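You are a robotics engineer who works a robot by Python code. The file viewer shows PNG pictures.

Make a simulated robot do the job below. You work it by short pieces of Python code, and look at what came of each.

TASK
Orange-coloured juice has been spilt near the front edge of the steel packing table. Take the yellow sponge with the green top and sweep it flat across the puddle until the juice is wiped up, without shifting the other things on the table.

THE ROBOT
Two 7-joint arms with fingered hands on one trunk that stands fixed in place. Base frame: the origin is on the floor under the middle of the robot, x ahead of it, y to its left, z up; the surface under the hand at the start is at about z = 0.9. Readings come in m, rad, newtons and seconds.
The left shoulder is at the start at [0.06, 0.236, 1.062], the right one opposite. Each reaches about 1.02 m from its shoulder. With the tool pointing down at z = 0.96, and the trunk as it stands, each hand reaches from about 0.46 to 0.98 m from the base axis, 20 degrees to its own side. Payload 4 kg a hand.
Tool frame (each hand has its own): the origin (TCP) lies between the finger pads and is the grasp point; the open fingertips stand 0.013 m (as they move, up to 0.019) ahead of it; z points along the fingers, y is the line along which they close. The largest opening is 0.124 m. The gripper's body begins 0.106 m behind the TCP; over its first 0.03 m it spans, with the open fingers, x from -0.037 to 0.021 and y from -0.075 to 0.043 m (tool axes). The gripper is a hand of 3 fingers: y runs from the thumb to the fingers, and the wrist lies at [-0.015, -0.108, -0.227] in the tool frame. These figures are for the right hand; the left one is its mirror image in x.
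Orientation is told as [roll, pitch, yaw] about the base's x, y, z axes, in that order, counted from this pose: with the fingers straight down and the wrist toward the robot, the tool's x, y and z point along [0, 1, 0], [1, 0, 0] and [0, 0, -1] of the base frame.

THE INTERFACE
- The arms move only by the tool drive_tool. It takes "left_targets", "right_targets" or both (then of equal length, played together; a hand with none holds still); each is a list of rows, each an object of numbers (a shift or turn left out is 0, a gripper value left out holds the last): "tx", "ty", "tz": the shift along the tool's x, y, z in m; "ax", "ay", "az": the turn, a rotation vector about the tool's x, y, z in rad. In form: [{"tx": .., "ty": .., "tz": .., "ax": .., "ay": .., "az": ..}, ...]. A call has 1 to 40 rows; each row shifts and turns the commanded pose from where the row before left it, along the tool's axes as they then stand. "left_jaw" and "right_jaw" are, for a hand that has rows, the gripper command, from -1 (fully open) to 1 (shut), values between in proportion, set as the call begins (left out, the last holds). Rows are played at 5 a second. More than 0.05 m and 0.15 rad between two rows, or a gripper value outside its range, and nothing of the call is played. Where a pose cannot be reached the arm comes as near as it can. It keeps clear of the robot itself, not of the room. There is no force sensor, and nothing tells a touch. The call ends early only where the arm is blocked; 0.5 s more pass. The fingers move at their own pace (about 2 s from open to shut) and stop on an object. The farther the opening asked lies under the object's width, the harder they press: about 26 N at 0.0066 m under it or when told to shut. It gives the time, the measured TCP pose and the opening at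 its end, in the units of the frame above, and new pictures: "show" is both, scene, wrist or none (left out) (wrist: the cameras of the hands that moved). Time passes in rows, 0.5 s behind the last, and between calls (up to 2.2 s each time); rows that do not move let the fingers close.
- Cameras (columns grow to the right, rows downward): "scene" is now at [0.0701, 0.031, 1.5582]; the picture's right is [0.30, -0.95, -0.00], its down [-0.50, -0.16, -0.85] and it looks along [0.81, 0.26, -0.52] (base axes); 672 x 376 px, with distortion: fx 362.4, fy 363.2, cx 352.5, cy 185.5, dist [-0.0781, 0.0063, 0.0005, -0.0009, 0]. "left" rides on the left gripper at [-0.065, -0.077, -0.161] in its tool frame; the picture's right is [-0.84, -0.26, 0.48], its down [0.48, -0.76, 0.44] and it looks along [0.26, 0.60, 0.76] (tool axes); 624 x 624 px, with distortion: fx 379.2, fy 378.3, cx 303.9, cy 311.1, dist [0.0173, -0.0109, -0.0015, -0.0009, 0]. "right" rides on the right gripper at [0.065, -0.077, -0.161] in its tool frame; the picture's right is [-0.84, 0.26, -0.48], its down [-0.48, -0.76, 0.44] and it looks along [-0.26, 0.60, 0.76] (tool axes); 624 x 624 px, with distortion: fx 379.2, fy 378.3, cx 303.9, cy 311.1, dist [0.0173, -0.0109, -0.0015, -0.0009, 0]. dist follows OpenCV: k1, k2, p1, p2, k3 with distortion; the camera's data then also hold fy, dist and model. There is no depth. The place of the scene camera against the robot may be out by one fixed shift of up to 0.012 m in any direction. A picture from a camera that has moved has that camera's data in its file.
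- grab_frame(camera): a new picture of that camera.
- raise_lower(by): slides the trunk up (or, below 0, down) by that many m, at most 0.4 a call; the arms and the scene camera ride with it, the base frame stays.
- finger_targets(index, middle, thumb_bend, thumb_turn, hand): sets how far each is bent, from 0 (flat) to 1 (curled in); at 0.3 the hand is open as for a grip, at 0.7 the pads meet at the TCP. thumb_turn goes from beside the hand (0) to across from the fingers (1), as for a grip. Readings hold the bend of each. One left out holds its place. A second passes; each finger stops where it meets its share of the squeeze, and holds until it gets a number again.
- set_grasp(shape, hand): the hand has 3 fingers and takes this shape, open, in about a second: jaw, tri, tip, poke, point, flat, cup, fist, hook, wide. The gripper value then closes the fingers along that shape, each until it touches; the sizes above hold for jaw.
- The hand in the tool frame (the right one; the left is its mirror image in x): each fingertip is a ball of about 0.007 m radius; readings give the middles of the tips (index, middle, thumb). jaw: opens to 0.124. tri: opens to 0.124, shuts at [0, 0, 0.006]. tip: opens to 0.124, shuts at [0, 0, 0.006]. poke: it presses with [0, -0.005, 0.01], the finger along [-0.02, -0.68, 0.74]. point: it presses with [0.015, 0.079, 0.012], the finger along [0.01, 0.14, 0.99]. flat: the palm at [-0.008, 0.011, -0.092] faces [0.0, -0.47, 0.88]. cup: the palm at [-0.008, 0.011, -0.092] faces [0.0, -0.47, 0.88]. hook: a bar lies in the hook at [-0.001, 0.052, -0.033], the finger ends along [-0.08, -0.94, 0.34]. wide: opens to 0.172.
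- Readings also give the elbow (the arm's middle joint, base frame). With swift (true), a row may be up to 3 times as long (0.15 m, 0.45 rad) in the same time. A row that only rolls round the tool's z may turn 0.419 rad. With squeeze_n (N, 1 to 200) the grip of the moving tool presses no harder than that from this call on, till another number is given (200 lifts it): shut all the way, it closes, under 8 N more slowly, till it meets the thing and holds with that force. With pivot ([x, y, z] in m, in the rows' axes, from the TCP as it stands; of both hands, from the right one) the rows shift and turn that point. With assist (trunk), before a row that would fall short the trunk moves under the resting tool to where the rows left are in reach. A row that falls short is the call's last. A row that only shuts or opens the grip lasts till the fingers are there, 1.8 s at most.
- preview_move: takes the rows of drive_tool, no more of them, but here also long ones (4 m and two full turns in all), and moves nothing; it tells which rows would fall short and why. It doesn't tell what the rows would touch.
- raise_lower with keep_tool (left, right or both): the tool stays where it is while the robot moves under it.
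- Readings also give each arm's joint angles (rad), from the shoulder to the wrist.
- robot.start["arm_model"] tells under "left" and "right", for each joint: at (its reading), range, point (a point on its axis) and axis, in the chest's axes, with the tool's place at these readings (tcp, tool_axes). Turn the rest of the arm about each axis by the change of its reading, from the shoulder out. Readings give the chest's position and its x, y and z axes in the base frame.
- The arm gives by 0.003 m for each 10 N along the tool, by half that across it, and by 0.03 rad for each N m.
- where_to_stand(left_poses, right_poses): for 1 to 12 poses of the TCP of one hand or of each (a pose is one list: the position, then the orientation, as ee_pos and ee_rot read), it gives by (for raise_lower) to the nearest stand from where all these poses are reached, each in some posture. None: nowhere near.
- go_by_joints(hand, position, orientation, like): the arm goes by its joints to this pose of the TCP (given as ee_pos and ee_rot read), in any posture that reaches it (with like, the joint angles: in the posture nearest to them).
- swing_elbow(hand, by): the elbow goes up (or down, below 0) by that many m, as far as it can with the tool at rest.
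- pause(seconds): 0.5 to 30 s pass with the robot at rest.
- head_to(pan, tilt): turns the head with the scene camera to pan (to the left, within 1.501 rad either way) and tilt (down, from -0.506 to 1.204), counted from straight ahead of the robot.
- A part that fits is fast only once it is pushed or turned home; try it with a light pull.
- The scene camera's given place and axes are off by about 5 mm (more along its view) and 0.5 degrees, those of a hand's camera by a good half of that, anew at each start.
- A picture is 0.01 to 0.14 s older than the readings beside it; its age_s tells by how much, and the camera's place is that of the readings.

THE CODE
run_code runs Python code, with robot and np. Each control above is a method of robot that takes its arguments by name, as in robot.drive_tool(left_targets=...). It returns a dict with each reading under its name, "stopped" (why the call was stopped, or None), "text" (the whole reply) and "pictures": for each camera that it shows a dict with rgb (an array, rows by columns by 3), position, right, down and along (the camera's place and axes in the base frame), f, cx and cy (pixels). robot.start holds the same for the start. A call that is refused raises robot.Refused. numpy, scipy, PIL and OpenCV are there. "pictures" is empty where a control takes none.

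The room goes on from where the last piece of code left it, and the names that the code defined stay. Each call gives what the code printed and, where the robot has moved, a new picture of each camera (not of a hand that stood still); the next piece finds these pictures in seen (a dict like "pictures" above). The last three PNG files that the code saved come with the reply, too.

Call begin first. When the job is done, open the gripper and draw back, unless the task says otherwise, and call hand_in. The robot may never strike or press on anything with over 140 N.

Request:
begin()

```text
The code runs in /workdir/runs/start0.
time_s: 0.0
left_ee_pos: [0.6126, 0.2905, 1.1722]
left_ee_rot: [-0.002, 0.002, 0.0]
left_finger_gap: 0.1233
left_shape: jaw
left_bend: [0.3, 0.3, 0.3, 0.98]
left_fingertips: [[-0.0078, 0.0687, 0.0055], [0.0088, 0.0689, 0.0051], [0.0007, -0.0694, 0.0018]]
left_joint angles: [-0.086, 0.094, 0.028, 1.721, -0.527, 0.75, 0.279]
left_elbow: [0.1373, 0.3604, 1.4346]
right_ee_pos: [0.4918, -0.263, 1.1229]
right_ee_rot: [-0.001, 0.001, 0.001]
right_finger_gap: 0.1238
right_shape: jaw
right_bend: [0.3, 0.3, 0.3, 0.98]
right_fingertips: [[0.008, 0.0692, 0.0051], [-0.009, 0.069, 0.0043], [0.0004, -0.0701, 0.0018]]
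right_joint angles: [-0.229, -0.166, -0.045, 2.15, -0.688, 0.648, 0.513]
right_elbow: [0.035, -0.3803, 1.4329]
trunk travel left (down, up): [-0.425, 0.165]
chest position: [0.001, -0.0013, 1.0618]
chest axes: [[1.0, 0.0004, -0.0012], [-0.0004, 1.0, 0.0], [0.0012, 0.0, 1.0]]
head pan, tilt: [0.305, 0.546]
at 0 s; pictures: scene, right, left
```

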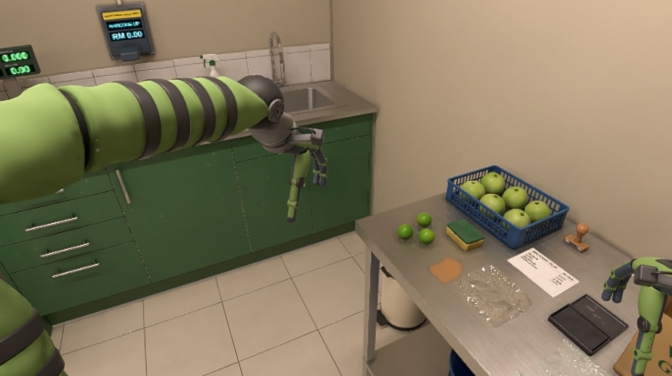

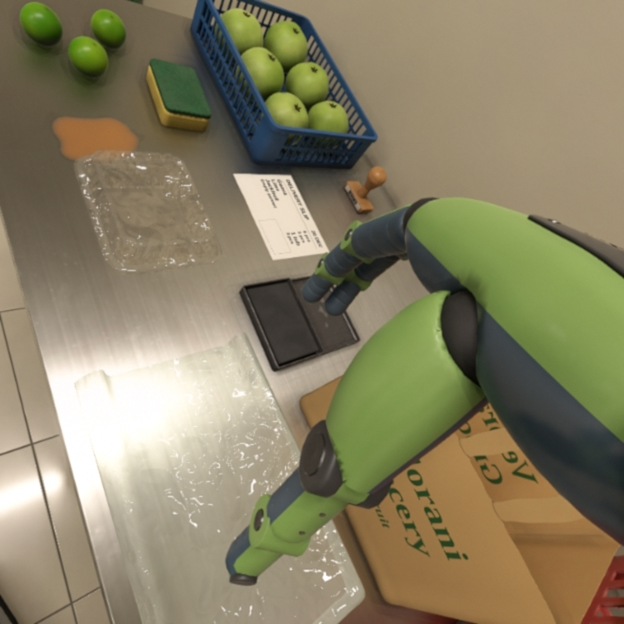

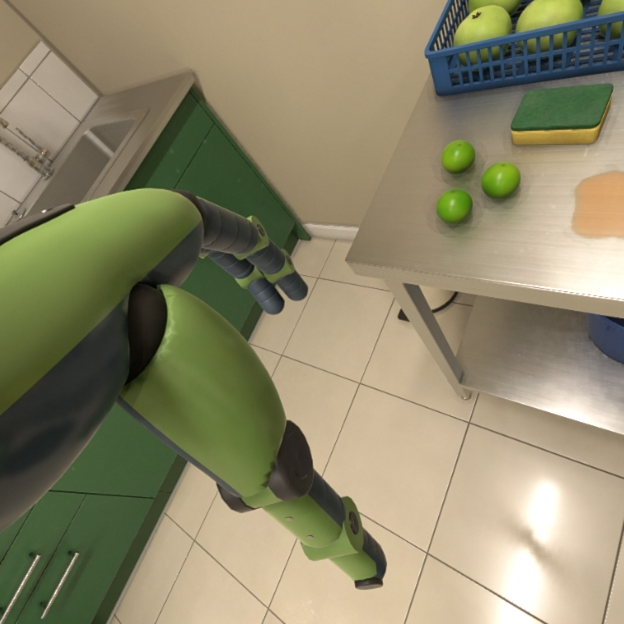

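```python
import numpy as np, cv2
from PIL import Image
S0=robot.start
print(S0.keys())
for k,p in S0['pictures'].items():
    print(k,{a:(b if a!='rgb' else b.shape) for a,b in p.items()})
print(S0['arm_model'])
r=robot.head_to(pan=-0.1,tilt=0.75)
print(r['text'])
print({a:(b if a!='rgb' else b.shape) for a,b in r['pictures']['scene'].items()})
H1=r['pictures']['scene']
Image.fromarray(H1['rgb']).resize((1344,752),Image.LANCZOS).save('h1.png')
```

```text
dict_keys(['stopped', 'text', 'time_s', 'left_ee_pos', 'left_ee_rot', 'left_finger_gap', 'left_shape', 'left_bend', 'left_fingertips', 'left_joint angles', 'left_elbow', 'right_ee_pos', 'right_ee_rot', 'right_finger_gap', 'right_shape', 'right_bend', 'right_fingertips', 'right_joint angles', 'right_elbow', 'trunk travel left (down, up)', 'chest position', 'chest axes', 'head pan, tilt', 'pictures', 'arm_model'])
scene {'position': array([0.0701, 0.031 , 1.5582]), 'right': array([ 3.006e-01, -9.538e-01, -3.000e-04]), 'down': array([-0.4971, -0.1564, -0.8535]), 'along': array([ 0.814 ,  0.2567, -0.5211]), 'f': 362.4, 'cx': 352.5, 'cy': 185.5, 'fy': 363.2, 'dist': array([-0.0781,  0.0063,  0.0005, -0.0009,  0.    ]), 'model': 'radial', 'age_s': 0.036, 'rgb': (376, 672, 3)}
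right {'position': array([ 0.4174, -0.2002,  1.2804]), 'right': array([ 0.2587, -0.8379,  0.4806]), 'down': array([-0.761 , -0.4831, -0.4328]), 'along': array([ 0.5949, -0.2537, -0.7627]), 'f': 379.2, 'cx': 303.9, 'cy': 311.1, 'fy': 378.3, 'dist': array([ 0.0173, -0.0109, -0.0015, -0.0009,  0.    ]), 'model': 'radial', 'age_s': 0.03, 'rgb': (624, 624, 3)}
left {'position': array([0.5356, 0.2261, 1.3309]), 'right': array([-0.257 , -0.8381, -0.4813]), 'down': array([-0.7614,  0.4823, -0.4332]), 'along': array([ 0.5951,  0.2552, -0.7621]), 'f': 379.2, 'cx': 303.9, 'cy': 311.1, 'fy': 378.3, 'dist': array([ 0.0173, -0.0109, -0.0015, -0.0009,  0.    ]), 'model': 'radial', 'age_s': 0.04, 'rgb': (624, 624, 3)}
{'left': {'at': [-0.08517, 0.09442, 0.02862, 1.72124, -0.52639, 0.75014, 0.27838], 'range': [[-2.25147, 2.25147], [-1.46608, 2.05949], [-2.56563, 2.56563], [0.03491, 2.56563], [-2.86234, 2.86234], [-2.00713, 2.00713], [-3.00197, 3.00197]], 'point': [[0.0589, 0.1766, -0.1613], [0.0587, 0.2356, 0.0004], [0.0698, 0.2754, 0.1122], [0.1345, 0.3629, 0.3714], [0.2585, 0.3528, 0.3851], [0.502, 0.3055, 0.3375], [0.5442, 0.3055, 0.2816]], 'axis': [[-0.0011, 0.3429, 0.9394], [0.0854, 0.936, -0.3415], [-0.0928, -0.3338, -0.9381], [0.1138, 0.9324, -0.3431], [-0.9641, 0.1871, 0.1886], [0.219, 0.9616, 0.1656], [-0.6028, -0.0002, 0.7979]], 'slides': [False, False, False, False, False, False, False], 'tcp': [0.6099, 0.2904, 0.1109], 'tool_axes': [[-0.0003, 1.0, 0.0], [1.0, 0.0003, 0.0012], [0.0012, 0.0, -1.0]]}, 'right': {'at': [-0.22777, -0.16546, -0.04608, 2.15059, -0.68853, 0.64804, 0.5126], 'range': [[-2.25147, 2.25147], [-1.46608, 2.05949], [-2.56563, 2.56563], [0.03491, 2.56563], [-2.86234, 2.86234], [-2.00713, 2.00713], [-3.00197, 3.00197]], 'point': [[0.0589, -0.1766, -0.1613], [0.0587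, -0.2356, 0.0004], [0.0395, -0.2801, 0.1093], [0.0326, -0.3796, 0.3721], [0.1551, -0.3542, 0.3688], [0.3824, -0.2792, 0.2882], [0.4246, -0.2792, 0.2323]], 'axis': [[0.0011, 0.3429, -0.9394], [-0.2262, 0.9151, 0.3338], [-0.1616, -0.3732, 0.9136], [-0.1818, 0.9212, 0.3441], [0.9, 0.2969, -0.3192], [-0.3921, 0.8712, -0.2953], [0.6027, 0.0007, -0.798]], 'slides': [False, False, False, False, False, False, False], 'tcp': [0.4902, -0.264, 0.0616], 'tool_axes': [[-0.0009, 1.0, 0.0002], [1.0, 0.0009, 0.001], [0.001, 0.0002, -1.0]]}}
time_s: 1.3
left_ee_pos: [0.6131, 0.2898, 1.1708]
left_ee_rot: [-0.002, 0.002, 0.0]
left_finger_gap: 0.1233
left_shape: jaw
left_bend: [0.3, 0.3, 0.3, 0.98]
left_fingertips: [[-0.0078, 0.0687, 0.0055], [0.0088, 0.0689, 0.0051], [0.0007, -0.0694, 0.0018]]
left_joint angles: [-0.086, 0.096, 0.03, 1.719, -0.525, 0.752, 0.279]
left_elbow: [0.1348, 0.3622, 1.4343]
right_ee_pos: [0.4922, -0.2635, 1.123]
right_ee_rot: [-0.001, 0.001, 0.001]
right_finger_gap: 0.1238
right_shape: jaw
right_bend: [0.3, 0.3, 0.3, 0.98]
right_fingertips: [[0.008, 0.0692, 0.0051], [-0.009, 0.069, 0.0043], [0.0004, -0.0701, 0.0018]]
right_joint angles: [-0.229, -0.164, -0.047, 2.149, -0.686, 0.649, 0.51]
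right_elbow: [0.0344, -0.3823, 1.4318]
trunk travel left (down, up): [-0.425, 0.165]
chest position: [0.0011, -0.0013, 1.0618]
chest axes: [[1.0, 0.0, -0.0012], [0.0, 1.0, 0.0], [0.0012, 0.0, 1.0]]
head pan, tilt: [-0.099, 0.75]
{'position': array([ 0.0656, -0.0094,  1.538 ]), 'right': array([-1.001e-01, -9.950e-01,  1.000e-04]), 'down': array([-0.68  ,  0.0683, -0.73  ]), 'along': array([ 0.7264, -0.0731, -0.6834]), 'f': 362.4, 'cx': 352.5, 'cy': 185.5, 'fy': 363.2, 'dist': array([-0.0781,  0.0063,  0.0005, -0.0009,  0.    ]), 'model': 'radial', 'age_s': 0.038, 'rgb': (376, 672, 3)}
at 1 s; pictures: scene, h1.png
```

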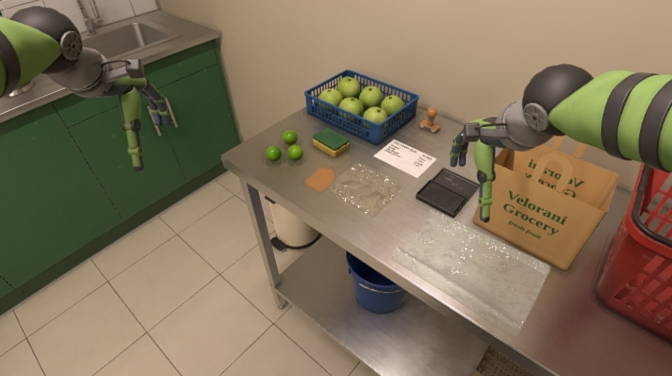

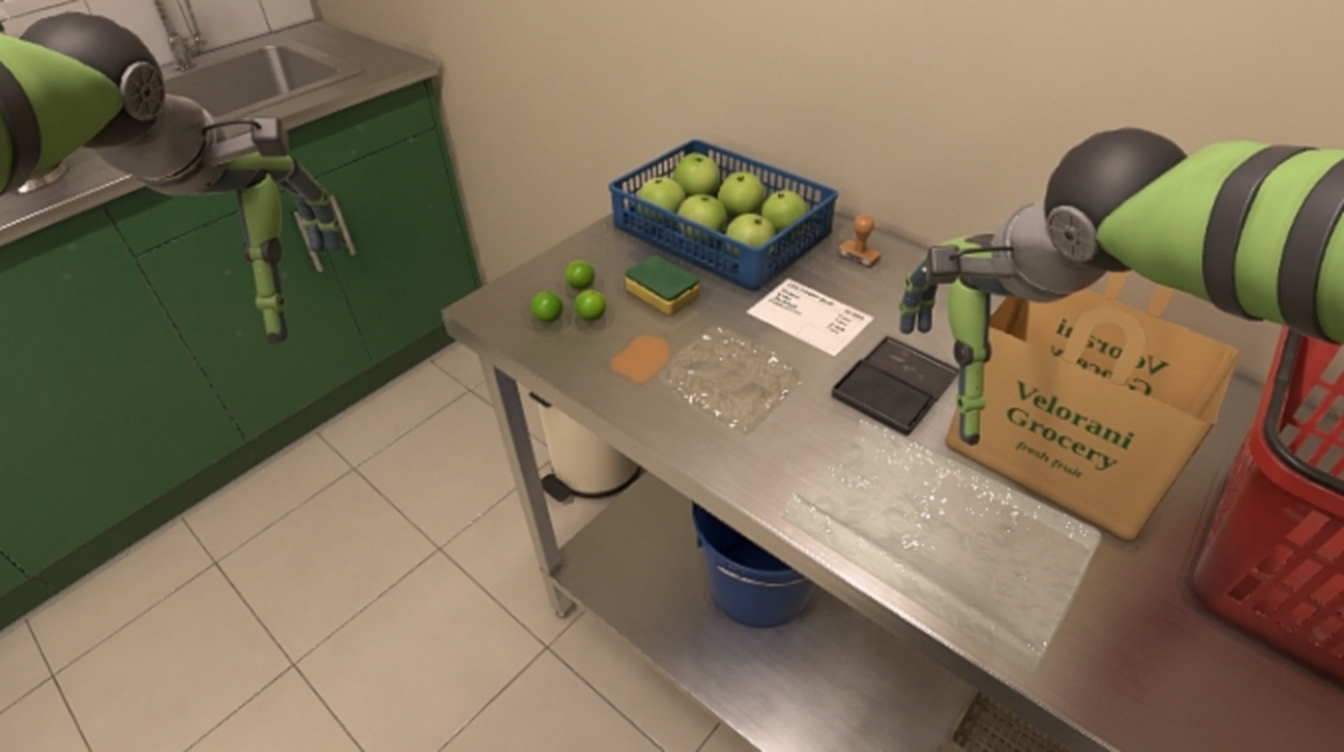

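```python
from scipy.spatial.transform import Rotation as Rot
def KK(p): return np.array([[p['f'],0,p['cx']],[0,p['fy'],p['cy']],[0,0,1]])
def ray(p,u,v):
    n=cv2.undistortPoints(np.array([[[u,v]]],float),KK(p),np.array(p['dist'],float))[0,0]
    d=n[0]*np.array(p['right'])+n[1]*np.array(p['down'])+np.array(p['along'])
    return np.array(p['position']),d/np.linalg.norm(d)
def onz(p,u,v,z):
    o,d=ray(p,u,v); return o+d*(z-o[2])/d[2]
def proj(p,P):
    P=np.atleast_2d(np.array(P,float))
    R=np.array([p['right'],p['down'],p['along']])
    c=(P-np.array(p['position']))@R.T
    uv,_=cv2.projectPoints(c,np.zeros(3),np.zeros(3),KK(p),np.array(p['dist'],float))
    return uv[:,0,:]
def tri(obs):
    A=np.zeros((3,3));b=np.zeros(3);rs=[]
    for p,u,v in obs:
        o,d=ray(p,u,v);M=np.eye(3)-np.outer(d,d);A+=M;b+=M@o;rs.append((o,M))
    X=np.linalg.solve(A,b)
    return X,[round(float(np.linalg.norm(M@(X-o))),4) for o,M in rs]
def crop(p,x0,y0,x1,y1,s,name,grid=20):
    im=Image.fromarray(p['rgb'] if isinstance(p,dict) else p).crop((x0,y0,x1,y1)).resize(((x1-x0)*s,(y1-y0)*s),Image.BICUBIC)
    a=np.array(im).copy()
    if grid:
        for x in range((x0//grid+1)*grid,x1,grid):
            X=int((x-x0+.5)*s); cv2.line(a,(X,0),(X,8),(255,255,0),1); cv2.putText(a,str(x),(X-12,20),0,0.4,(255,255,0),1)
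        for y in range((y0//grid+1)*grid,y1,grid):
            Y=int((y-y0+.5)*s); cv2.line(a,(0,Y),(8,Y),(255,255,0),1); cv2.putText(a,str(y),(10,Y+4),0,0.4,(255,255,0),1)
    Image.fromarray(a).save(name)
L0=S0['pictures']['left'];R0=S0['pictures']['right'];H0=S0['pictures']['scene']
crop(L0,400,40,624,300,4,'a.png');crop(R0,0,0,280,290,4,'b.png');crop(H1,215,100,425,230,6,'c.png')
for nm,o in {'lime1':[(L0,454.5,206),(R0,41,24),(H1,273,153)],'lime2':[(L0,458,156),(R0,108,28),(H1,290,137)],'lime3':[(L0,501,180),(R0,88,56),(H1,295,152)]}.items():
    print(nm,tri(o))
```

```text
lime1 (array([0.88397349, 0.12569856, 0.91663048]), [0.004, 0.0028, 0.0065])
lime2 (array([0.95614699, 0.08146624, 0.91782011]), [0.004, 0.0022, 0.006])
lime3 (array([0.88082714, 0.06476906, 0.9179074 ]), [0.0035, 0.0029, 0.0061])
at 1 s; pictures: a.png, b.png, c.png
```

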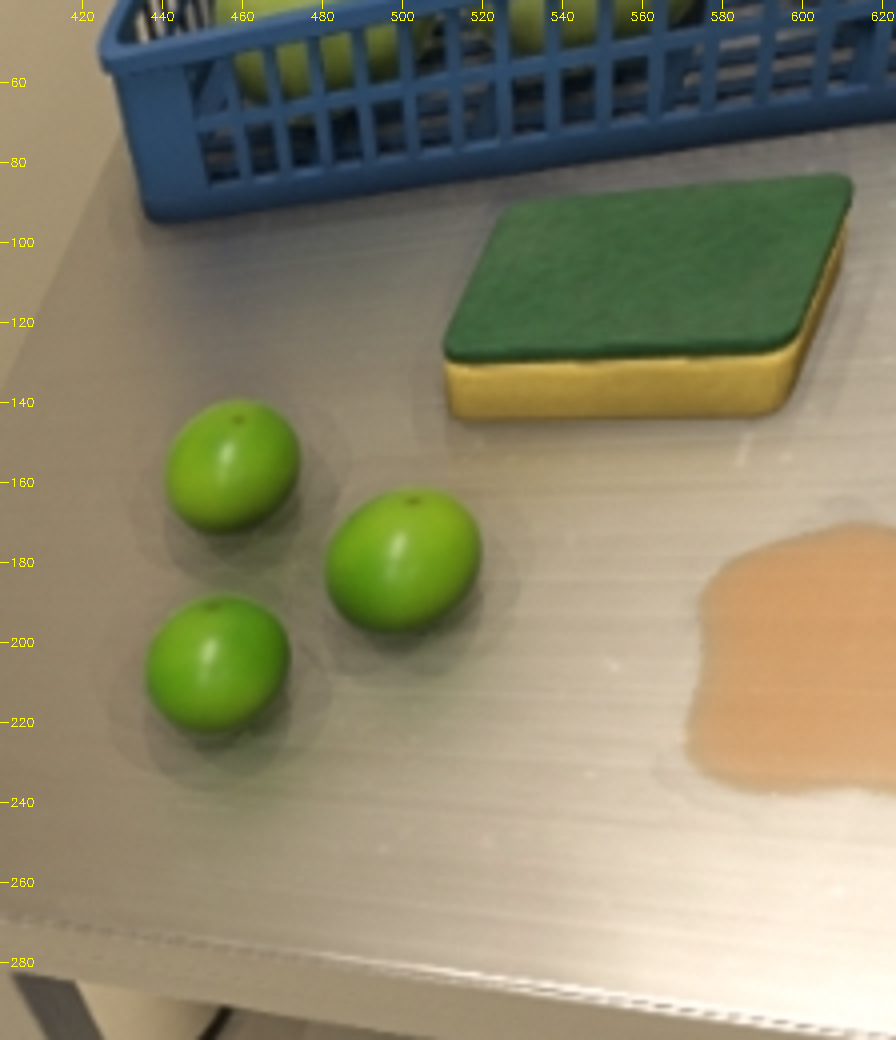

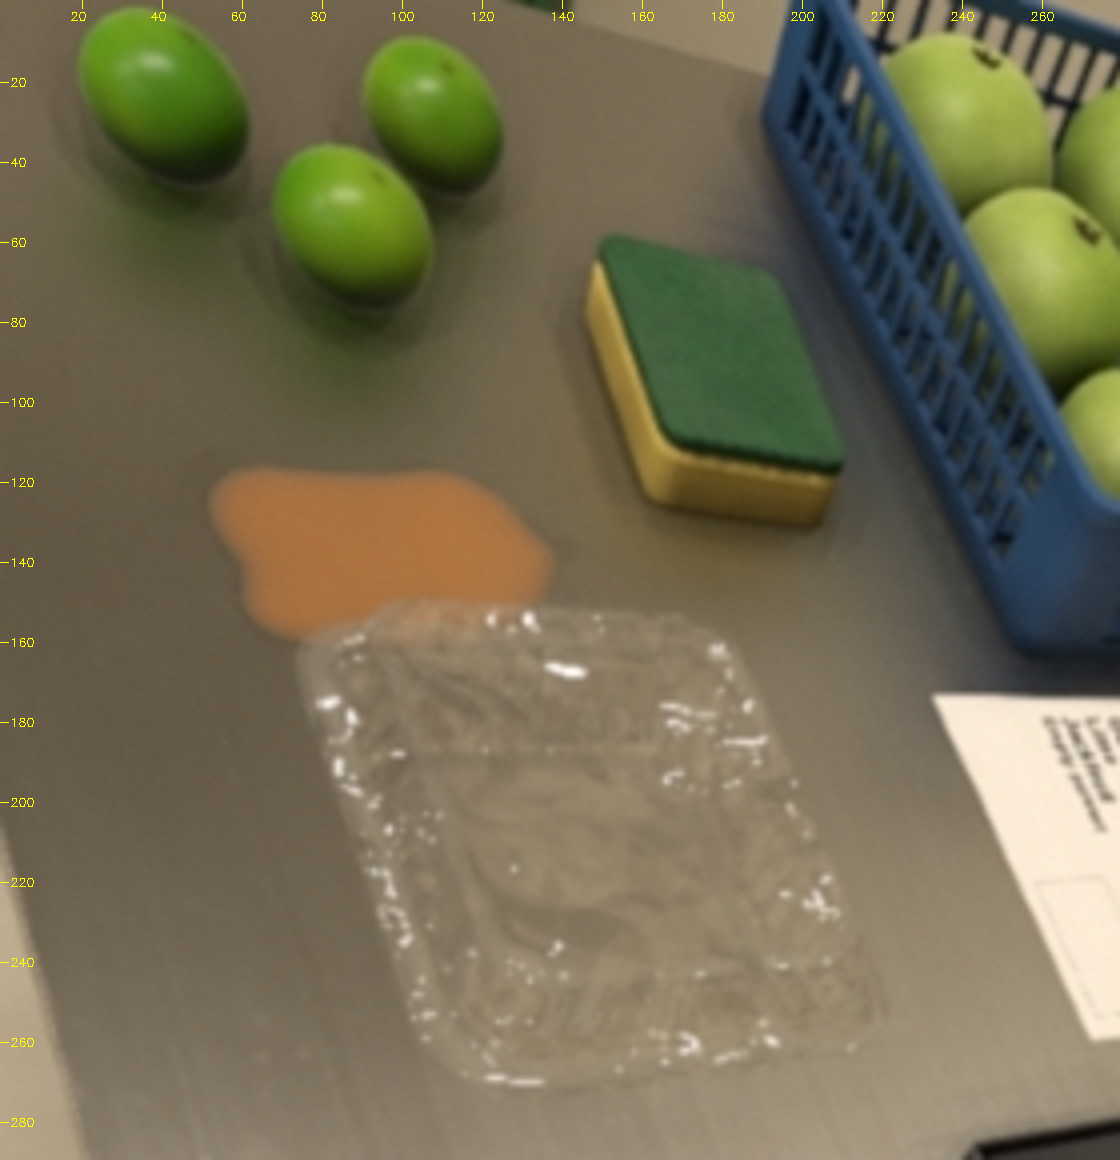

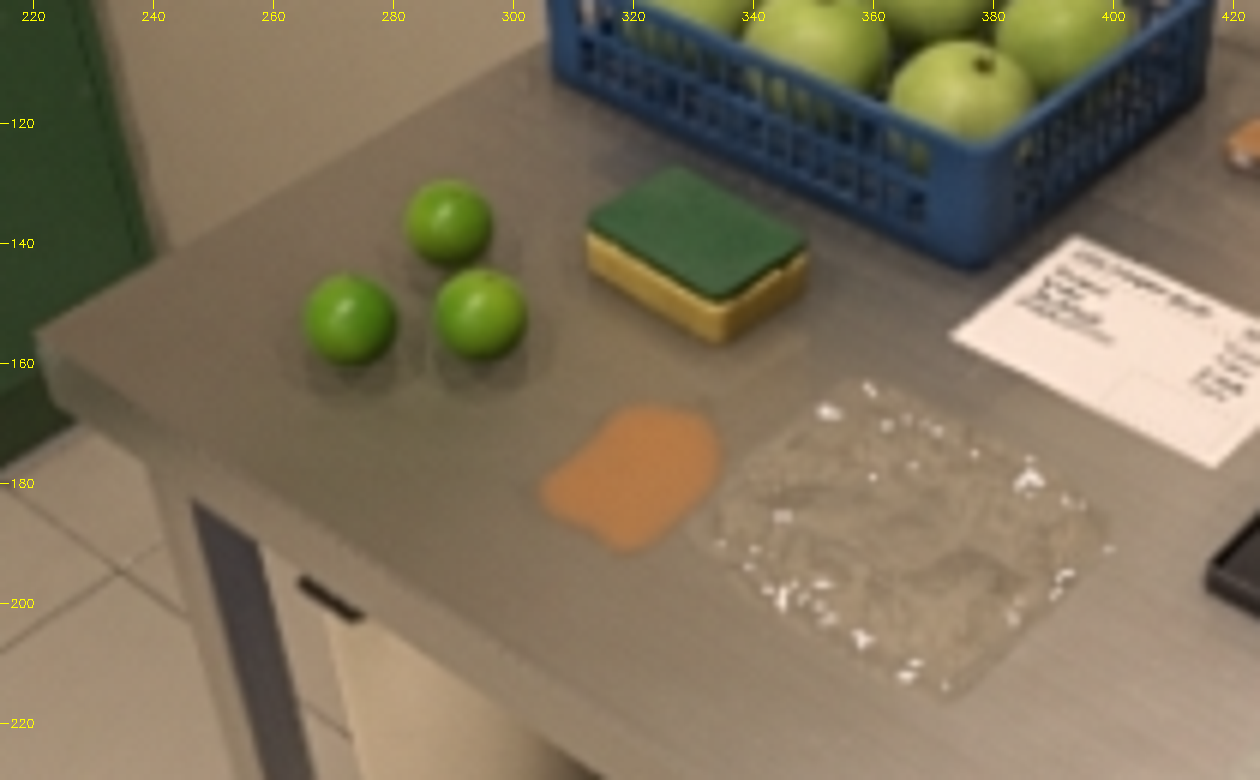

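```python
def ortho(p,z,x0=0.6,x1=1.1,y0=-0.3,y1=0.2,res=0.0006,name=None):
    xs=np.arange(x1,x0,-res);ys=np.arange(y1,y0,-res)
    X,Y=np.meshgrid(xs,ys,indexing='ij')
    P=np.stack([X.ravel(),Y.ravel(),np.full(X.size,z)],1)
    R=np.array([p['right'],p['down'],p['along']]);c=(P-np.array(p['position']))@R.T
    x=c[:,0]/c[:,2];y=c[:,1]/c[:,2];r2=x*x+y*y;k1,k2,p1,p2,k3=p['dist']
    f=1+k1*r2+k2*r2*r2
    xd=x*f+2*p1*x*y+p2*(r2+2*x*x);yd=y*f+p1*(r2+2*y*y)+2*p2*x*y
    u=(xd*p['f']+p['cx']);v=(yd*p['fy']+p['cy']);bad=(c[:,2]<0.01)|(r2>2.5);u[bad]=-10
    a=cv2.remap(p['rgb'],u.reshape(X.shape).astype(np.float32),v.reshape(X.shape).astype(np.float32),cv2.INTER_CUBIC)
    a=a.copy()
    for gx in np.arange(np.ceil(x0/0.05)*0.05,x1,0.05):
        r=int(round((x1-gx)/res));cv2.putText(a,'%.2f'%gx,(2,r+4),0,0.4,(255,255,0),1)
        for gy in np.arange(np.ceil(y0/0.05)*0.05,y1,0.05):
            cc=int(round((y1-gy)/res));cv2.drawMarker(a,(cc,r),(0,255,255),cv2.MARKER_CROSS,6,1)
    for gy in np.arange(np.ceil(y0/0.05)*0.05,y1,0.05):
        cc=int(round((y1-gy)/res));cv2.putText(a,'%.2f'%gy,(cc-15,12),0,0.4,(255,255,0),1)
    if name: Image.fromarray(a).save(name)
    return a
ortho(L0,0.897,name='a.png');ortho(R0,0.897,name='b.png');ortho(H1,0.897,name='c.png')
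print(tri([(L0,510,130),(R0,149,57),(H1,311.5,136)]))
print(tri([(L0,598,127),(R0,166,112),(H1,334,150)]))
print(tri([(L0,614,82),(R0,212,118),(H1,350,140)]))
print(tri([(L0,525,89.5),(R0,193,67),(H1,328,126.5)]))
print('bottom',tri([(L0,594,143),(R0,162,125),(H1,334,156.5)]))
print('puddle',tri([(L0,573,233),(R0,52,120),(H1,304.5,181.5)]))
```

```text
(array([0.94095027, 0.01715326, 0.92597828]), [0.0025, 0.0039, 0.006])
(array([ 0.8708963 , -0.04492838,  0.92252301]), [0.0037, 0.0036, 0.0066])
(array([ 0.9133002 , -0.09313689,  0.92500263]), [0.005, 0.003, 0.0069])
(array([ 0.98466482, -0.03089366,  0.92754292]), [0.0037, 0.0014, 0.0048])
bottom (array([ 0.87209419, -0.0437268 ,  0.89894896]), [0.0035, 0.0032, 0.0062])
puddle (array([0.77814396, 0.04218346, 0.89530816]), [0.0032, 0.0017, 0.0039])
at 1 s; pictures: a.png, b.png, c.png
```

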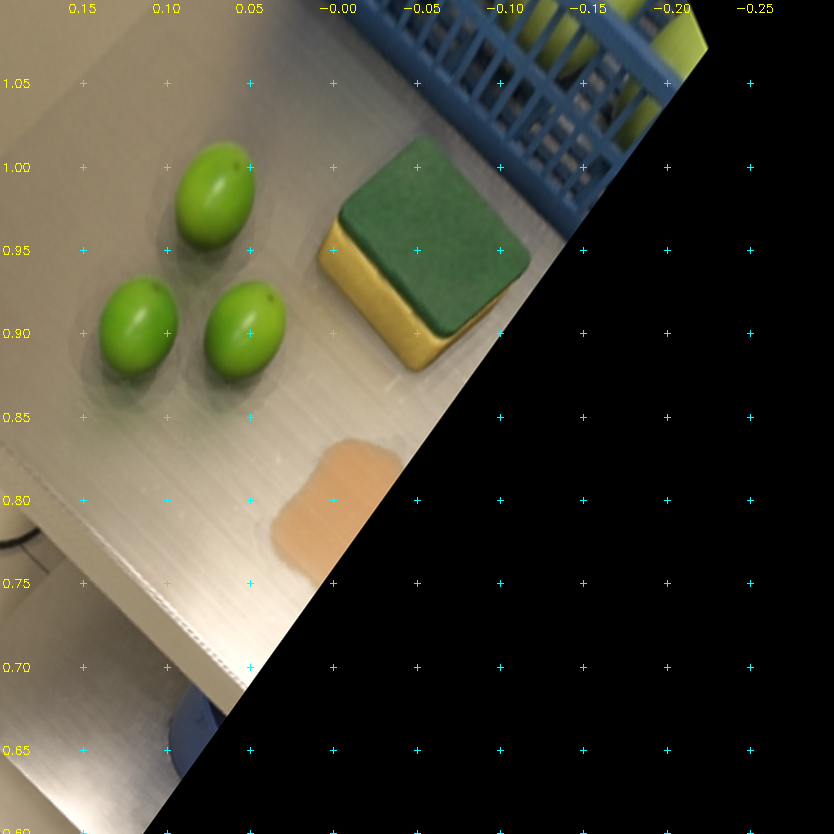

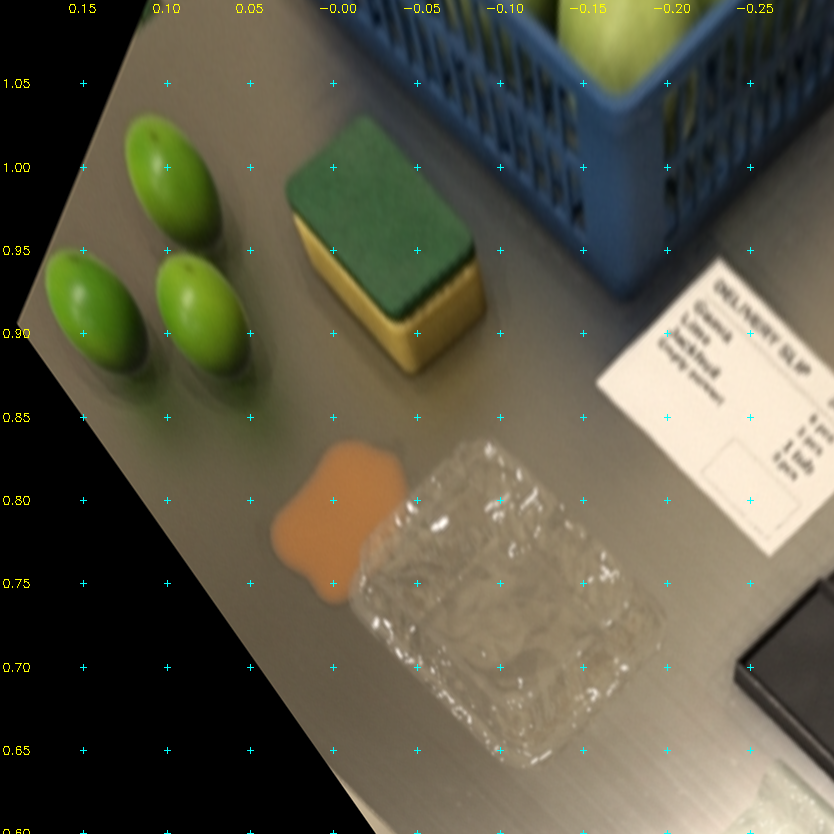

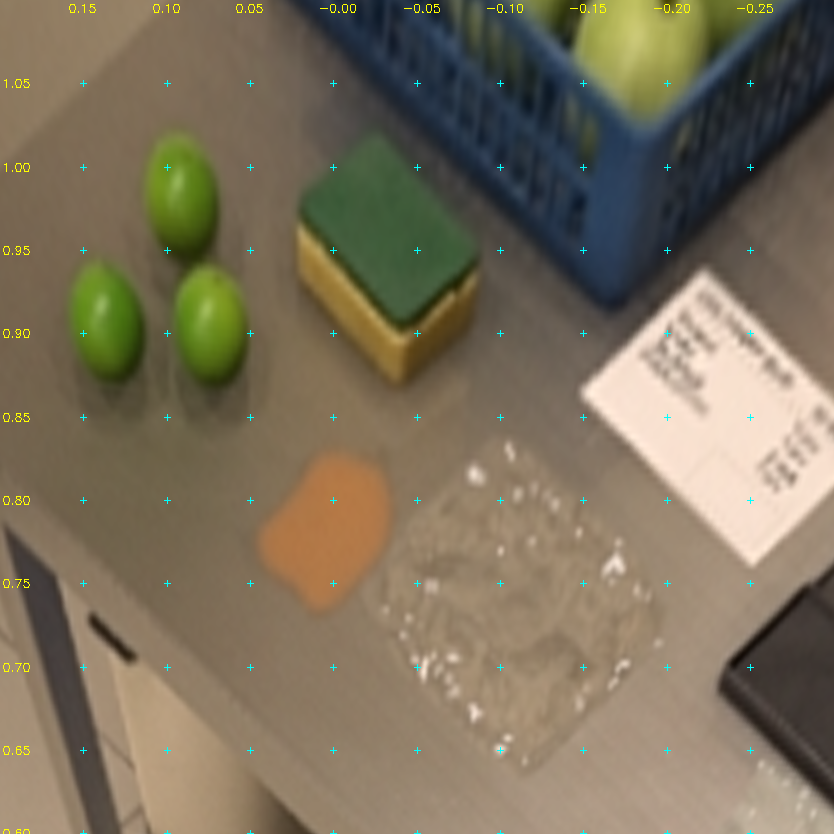

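```python
RB=np.array([[0,1,0],[1,0,0],[0,0,-1]],float).T
def R_of(rpy): return Rot.from_euler('xyz',rpy).as_matrix()@RB
def rpy_of(R): return Rot.from_matrix(R@RB.T).as_euler('xyz')
ST={'r':r}
def pose(h):
    q=ST['r'];return np.array(q[h+'_ee_pos']),R_of(q[h+'_ee_rot'])
CMD={h:pose(h) for h in('left','right')}
def mkrows(p0,Ra,p1,Rb,step=0.03,astep=0.1,n=None):
    rv=Rot.from_matrix(Ra.T@Rb).as_rotvec()
    if n is None: n=max(1,int(np.ceil(np.linalg.norm(p1-p0)/step-1e-9)),int(np.ceil(np.linalg.norm(rv)/astep-1e-9)))
    rows=[];Rc=Ra.copy()
    for i in range(n):
        t=Rc.T@((p1-p0)/n);a=rv/n
        rows.append(dict(tx=float(t[0]),ty=float(t[1]),tz=float(t[2]),ax=float(a[0]),ay=float(a[1]),az=float(a[2])))
        Rc=Rc@Rot.from_rotvec(a).as_matrix()
    return rows
def rep(h):
    q=ST['r'];print(h,'t',q['time_s'],'pos',q[h+'_ee_pos'],'rot',q[h+'_ee_rot'],'gap',q[h+'_finger_gap'],'stopped',q['stopped'])
def move(h,p1,Rb=None,step=0.03,astep=0.1,jaw=None,frm='meas',**kw):
    p0,Ra=pose(h) if frm=='meas' else CMD[h]
    p1=np.array(p1,float)
    if Rb is None: Rb=CMD[h][1]
    rows=mkrows(p0,Ra,p1,Rb,step,astep)
    a={h+'_targets':rows}
    if jaw is not None:a[h+'_jaw']=jaw
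    q=robot.drive_tool(**a,**kw);ST['r']=q;CMD[h]=(p1,Rb);rep(h)
    return q
def prev(h,p1,Rb):
    p0,Ra=pose(h);rows=mkrows(p0,Ra,np.array(p1,float),Rb,0.04,0.12)
    q=robot.preview_move(**{h+'_targets':rows});print(q['text'])
def Rg(yaw,ty,tx=0):
    return R_of([0,0,np.radians(yaw)])@Rot.from_rotvec([0,np.radians(ty),0]).as_matrix()@Rot.from_rotvec([np.radians(tx),0,0]).as_matrix()
for h in('right','left'):
  for ty,tx in [(0,0),(10,0),(15,0),(20,0),(25,0),(15,-7),(20,-7),(10,-10)]:
    R=Rg(-48.5,ty,tx);P=np.array([0.929,-0.04,0.917])
    w=P+R@np.array([-0.015 if h=='right' else 0.015,-0.108,-0.227])
    q=robot.where_to_stand(**{h+'_poses':[list(P)+list(rpy_of(R))]})
    print(h,ty,tx,w.round(3),round(np.linalg.norm(w[:2]-[0.06,-0.236 if h=='right' else 0.236]),3),q['text'])
prev('left',[0.74,0.10,1.06],R_of([0,0,-0.35]))
```

```text
right 0 0 [0.846 0.031 1.144] 0.83 by: None
right 10 0 [0.817 0.005 1.138] 0.794 by: None
right 15 0 [ 0.803 -0.008  1.132] 0.777 by: None
right 20 0 [ 0.789 -0.02   1.125] 0.76 by: None
right 25 0 [ 0.775 -0.032  1.116] 0.744 by: None
right 15 -7 [0.788 0.015 1.118] 0.77 by: None
right 20 -7 [0.775 0.004 1.111] 0.754 by: None
right 10 -10 [0.795 0.036 1.116] 0.783 by: None
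left 0 0 [0.869 0.051 1.144] 0.83 by: None
left 10 0 [0.839 0.025 1.143] 0.807 by: None
left 15 0 [0.824 0.012 1.14 ] 0.797 by: None
left 20 0 [ 8.100e-01 -1.000e-03  1.135e+00] 0.786 by: None
left 25 0 [ 0.796 -0.014  1.129] 0.777 by: None
left 15 -7 [0.809 0.034 1.126] 0.776 by: None
left 20 -7 [0.796 0.022 1.121] 0.766 by: None
left 10 -10 [0.817 0.055 1.121] 0.778 by: None
every row is in reach
left fingertips at the last pose, as now bent (base frame): [[0.801, 0.07, 1.056], [0.806, 0.086, 1.056], [0.674, 0.125, 1.059]]
at 1 s; pictures: scene
```

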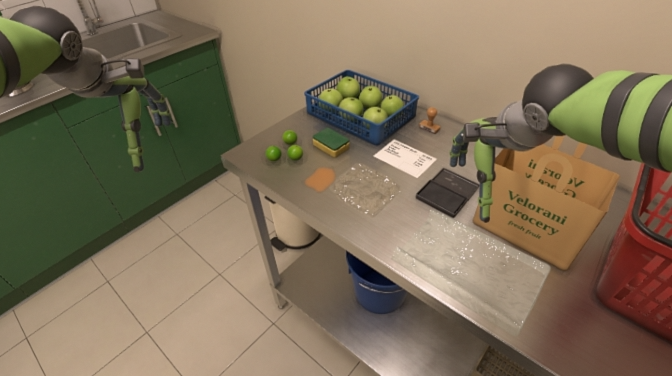

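```python
from scipy.optimize import least_squares
AM=S0['arm_model']
def fk(h,q,chest=np.array([0.001,-0.0013,1.0618]),allp=False):
    m=AM[h];R=np.eye(3);t=np.zeros(3);pts=[]
    for i in range(7):
        a=np.array(m['axis'][i]);p=np.array(m['point'][i])
        pts.append(R@p+t+chest)
        Ri=Rot.from_rotvec(a/np.linalg.norm(a)*(q[i]-m['at'][i])).as_matrix()
        t=t+R@(p-Ri@p);R=R@Ri
    P=R@np.array(m['tcp'])+t+chest;Rt=R@np.array(m['tool_axes']).T
    return (P,Rt,pts) if allp else (P,Rt)
def ik(h,P,R,dz=0,q0=None):
    m=AM[h];lo,hi=np.array(m['range']).T
    ch=np.array([0.001,-0.0013,1.0618+dz])
    if q0 is None:q0=np.array(m['at'])
    def f(q):
        p,r=fk(h,q,ch);return np.r_[(p-P),0.3*Rot.from_matrix(R.T@r).as_rotvec(),0.001*(q-q0)]
    s=least_squares(f,q0,bounds=(lo,hi),max_nfev=60)
    return s.x,np.linalg.norm(s.fun[:3]),np.linalg.norm(s.fun[3:6])/0.3
for h in('right','left'):
    m=AM[h];pt=np.array(m['point']);print(np.linalg.norm(pt[3]-pt[1]),np.linalg.norm(pt[5]-pt[3]),np.array(m['tool_axes'])@(pt[5]-m['tcp']),np.array(m['tool_axes'])@(pt[6]-m['tcp']))
    for ty,tx in [(20,0),(25,0),(30,0),(35,0),(40,0),(20,-10),(25,-10),(0,-20),(0,-30),(10,-20),(15,-15)]:
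        R=Rg(-48.5,ty,tx);P=np.array([0.929,-0.04,0.917])
        q,e,ea=ik(h,P,R,0.05)
        w=robot.where_to_stand(**{h+'_poses':[list(P)+list(rpy_of(R))]})['text']
        print(h,ty,tx,q.round(2),round(e,4),round(ea,3),w)
```

```text
0.39947227688539283 0.373469423112522 [-0.01505766 -0.10758708 -0.22671084] [-0.01510682 -0.06544298 -0.17076864]
right 20 0 [-0.35  1.39 -0.27  0.56 -0.71  0.83  1.6 ] 0.0 0.0 by: None
right 25 0 [-0.39  1.32 -0.37  0.75 -0.68  0.65  1.72] 0.0 0.0 by: None
right 30 0 [-0.47  1.31 -0.55  0.88 -0.52  0.47  1.76] 0.0 0.0 by: 0.0
right 35 0 [-0.53  1.31 -0.68  0.98 -0.4   0.31  1.79] 0.0 0.0 by: 0.0
right 40 0 [-0.1   1.2   0.25  1.06  1.36 -0.62 -0.67] 0.0 0.0 by: 0.0
right 20 -10 [-0.44  1.4  -0.42  0.66 -0.84  0.8   1.84] 0.0 0.0 by: None
right 25 -10 [-0.49  1.36 -0.52  0.81 -0.83  0.65  1.99] 0.0 0.0 by: None
right 0 -20 [-0.37  1.63  0.06  0.21 -1.41  1.22  1.54] 0.0206 0.054 by: None
right 0 -30 [-0.41  1.69 -0.18  0.2  -1.35  1.21  1.64] 0.0166 0.043 by: None
right 10 -20 [-0.39  1.64 -0.22  0.21 -1.11  1.13  1.66] 0.003 0.008 by: None
right 15 -15 [-0.43  1.5  -0.39  0.49 -0.91  0.96  1.78] 0.0 0.0 by: None
0.39948958684801783 0.3734972824532998 [ 0.01513237 -0.10762355 -0.22672948] [ 0.01511971 -0.06549063 -0.17077884]
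left 20 0 [-0.27  1.56  0.29  0.21 -0.58  0.77 -0.62] 0.0091 0.022 by: None
left 25 0 [-0.29  1.56  0.22  0.21 -0.6   0.73 -0.59] 0.0029 0.007 by: None
left 30 0 [-0.31  1.47  0.1   0.43 -0.67  0.6  -0.45] 0.0001 0.0 by: None
left 35 0 [-0.34  1.42  0.02  0.57 -0.8   0.49 -0.29] 0.0 0.0 by: None
left 40 0 [-0.39  1.4  -0.1   0.66 -0.92  0.42 -0.12] 0.0 0.0 by: None
left 20 -10 [-0.16  1.39  0.36  0.59 -0.59  0.47 -0.61] 0.0 0.0 by: None
left 25 -10 [-0.18  1.35  0.28  0.7  -0.71  0.37 -0.48] 0.0 0.0 by: None
left 0 -20 [-0.09  1.56  0.58  0.23 -0.16  0.72 -0.97] 0.0004 0.001 by: None
left 0 -30 [-0.24  1.4  -0.42  0.65 -1.64 -0.66  1.42] 0.0 0.0 by: None
left 10 -20 [-0.37  1.42 -0.65  0.64 -1.76 -0.61  1.58] 0.0 0.0 by: None
left 15 -15 [-0.07  1.4   0.5   0.62 -0.54  0.44 -0.72] 0.0 0.0 by: None
at 1 s; pictures: scene
```

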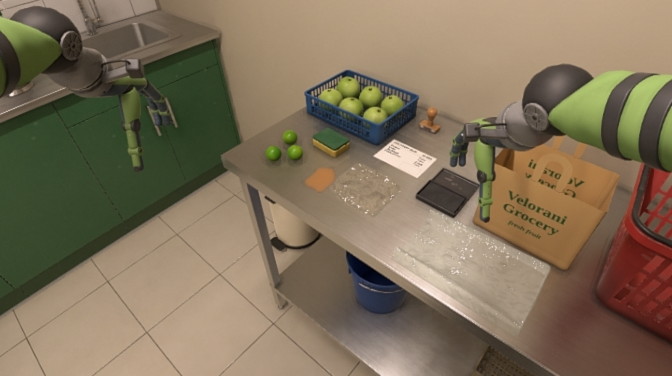

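```python
q=move('left',[0.72,0.10,1.06],R_of([0,0,-0.45]),show='wrist')
robot.pause(seconds=0.5)
L1=robot.grab_frame(camera='left')['pictures']['left']
ortho(L1,0.897,name='a.png')
for ty,tx in [(20,0),(25,0),(30,0)]:
    print(ty,tx);prev('right',[0.929,-0.04,0.917],Rg(-48.5,ty,tx))
```

```text
left t 4.2 pos [0.7169, 0.0986, 1.0604] rot [0.002, 0.002, -0.448] gap 0.1233 stopped None
20 0
every row is in reach
right fingertips at the last pose, as now bent (base frame): [[0.982, -0.086, 0.916], [0.97, -0.096, 0.91], [0.884, 0.012, 0.916]]
25 0
every row is in reach
right fingertips at the last pose, as now bent (base frame): [[0.982, -0.086, 0.916], [0.971, -0.096, 0.909], [0.884, 0.012, 0.915]]
30 0
every row is in reach
right fingertips at the last pose, as now bent (base frame): [[0.982, -0.086, 0.917], [0.971, -0.096, 0.908], [0.885, 0.012, 0.916]]
at 5 s; pictures: scene, left, a.png
```

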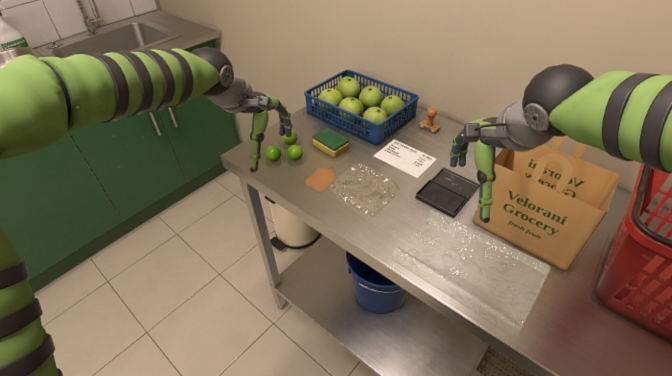

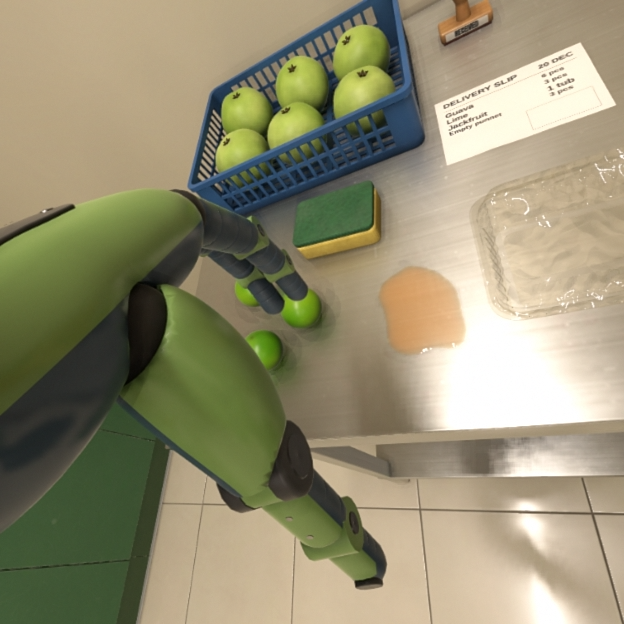

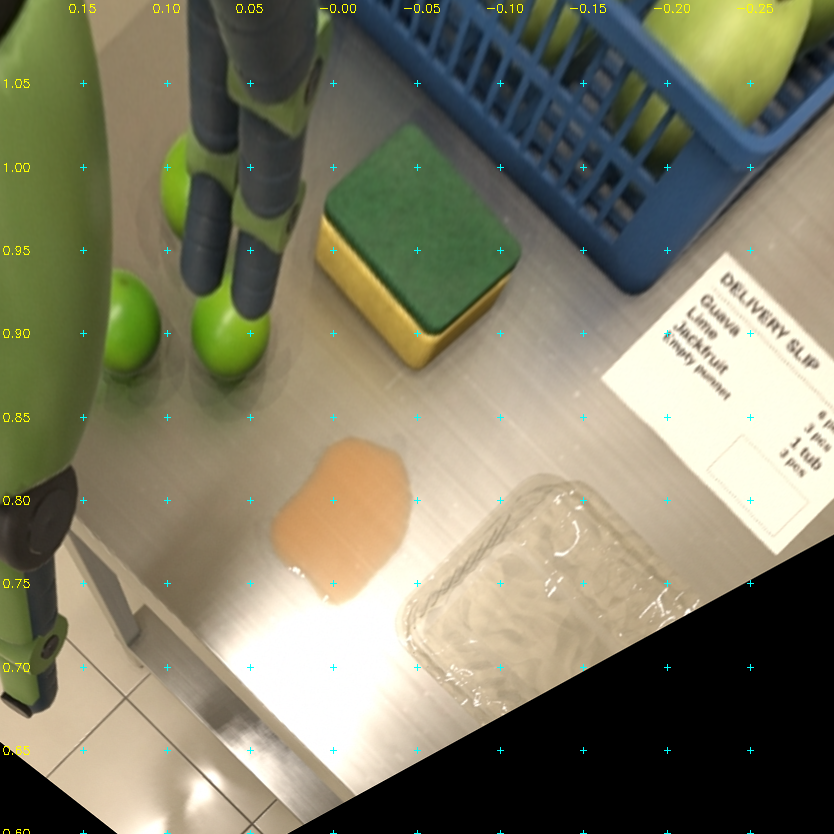

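```python
q=robot.pause(seconds=0.5);ST['r']=q;rep('left');rep('right')
L1=robot.grab_frame(camera='left')['pictures']['left']
U=np.array([np.cos(-np.pi/4),np.sin(-np.pi/4),0]);V=np.array([np.cos(np.pi/4),np.sin(np.pi/4),0]);Z=np.array([0,0,1.])
def W(u,v,z): return u*U+v*V+z*Z
def UV(P): P=np.array(P);return np.stack([P@U,P@V,P@Z],-1).round(4)
def ortho2(p,z,u0=0.42,u1=0.82,v0=0.42,v1=0.78,res=0.0006,name=None,g=0.02):
    us=np.arange(u1,u0,-res);vs=np.arange(v1,v0,-res)
    A,B=np.meshgrid(us,vs,indexing='ij')
    P=A.ravel()[:,None]*U+B.ravel()[:,None]*V+z*Z
    R=np.array([p['right'],p['down'],p['along']]);c=(P-np.array(p['position']))@R.T
    x=c[:,0]/c[:,2];y=c[:,1]/c[:,2];r2=x*x+y*y;k1,k2,p1,p2,k3=p['dist']
    f=1+k1*r2+k2*r2*r2
    xd=x*f+2*p1*x*y+p2*(r2+2*x*x);yd=y*f+p1*(r2+2*y*y)+2*p2*x*y
    u=(xd*p['f']+p['cx']);v=(yd*p['fy']+p['cy']);u[(c[:,2]<0.01)|(r2>2.5)]=-10
    a=cv2.remap(p['rgb'],u.reshape(A.shape).astype(np.float32),v.reshape(A.shape).astype(np.float32),cv2.INTER_CUBIC).copy()
    if g:
      for i,gx in enumerate(np.arange(np.ceil(u0/g)*g,u1,g)):
        r_=int(round((u1-gx)/res));cv2.putText(a,'%.2f'%gx,(2,r_+4),0,0.35,(255,255,0),1)
        for gy in np.arange(np.ceil(v0/g)*g,v1,g):
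            cv2.circle(a,(int(round((v1-gy)/res)),r_),1,(0,255,255),-1)
      for gy in np.arange(np.ceil(v0/g)*g,v1,g):
        cv2.putText(a,('%.2f'%gy)[1:],(int(round((v1-gy)/res))-10,12),0,0.35,(255,255,0),1)
    if name: Image.fromarray(a).save(name)
    return a
# green top corners for a range of heights
def topmask(p,box):
    h=cv2.cvtColor(p['rgb'],cv2.COLOR_RGB2HSV);m=((h[...,0]>42)&(h[...,0]<85)&(h[...,1]>60)).astype(np.uint8)
    mm=np.zeros_like(m);x0,y0,x1,y1=box;mm[y0:y1,x0:x1]=m[y0:y1,x0:x1]
    c=max(cv2.findContours(mm,cv2.RETR_EXTERNAL,cv2.CHAIN_APPROX_NONE)[0],key=cv2.contourArea);return c[:,0,:]
def rectat(p,c,z):
    P=np.array([UV(onz(p,u,v,z))[:2] for u,v in c]);(cx,cy),(w,h),a=cv2.minAreaRect((P*1000).astype(np.float32));return round(cx,1),round(cy,1),round(w,1),round(h,1),round(a,1)
for z in(0.92,0.925,0.93):
    print(z,[rectat(p,topmask(p,b),z) for p,b in[(L0,(505,78,620,135)),(R0,(140,52,220,125)),(L1,(288,175,385,255)),(H1,(308,124,353,155))]])
Image.fromarray(np.hstack([ortho2(L1,0.897),ortho2(R0,0.897)])).save('a.png')
Image.fromarray(np.hstack([ortho2(L1,0.927),ortho2(R0,0.927)])).save('b.png')
Image.fromarray(np.hstack([ortho2(L1,0.972),ortho2(R0,0.972)])).save('c.png')
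```

```text
left t 5.2 pos [0.7169, 0.0986, 1.0604] rot [0.002, 0.002, -0.448] gap 0.1233 stopped None
right t 5.2 pos [0.4915, -0.2634, 1.1231] rot [-0.001, 0.001, 0.001] gap 0.1238 stopped None
0.92 [(693.6, 629.8, 97.3, 69.4, 85.7), (689.6, 635.5, 100.5, 66.1, 86.6), (694.8, 632.8, 99.9, 70.2, 85.9), (681.9, 635.8, 93.9, 63.1, 85.7)]
0.925 [(687.8, 628.7, 96.1, 68.5, 85.6), (686.1, 628.8, 99.1, 65.1, 86.5), (689.7, 630.4, 98.3, 69.0, 86.0), (676.7, 631.0, 93.1, 62.6, 85.7)]
0.93 [(682.0, 627.6, 94.9, 67.7, 85.6), (682.6, 622.1, 97.7, 64.2, 86.5), (684.5, 628.0, 96.7, 67.8, 86.1), (671.7, 626.1, 92.4, 62.1, 85.7)]
at 5 s; pictures: scene, a.png, b.png, c.png
```

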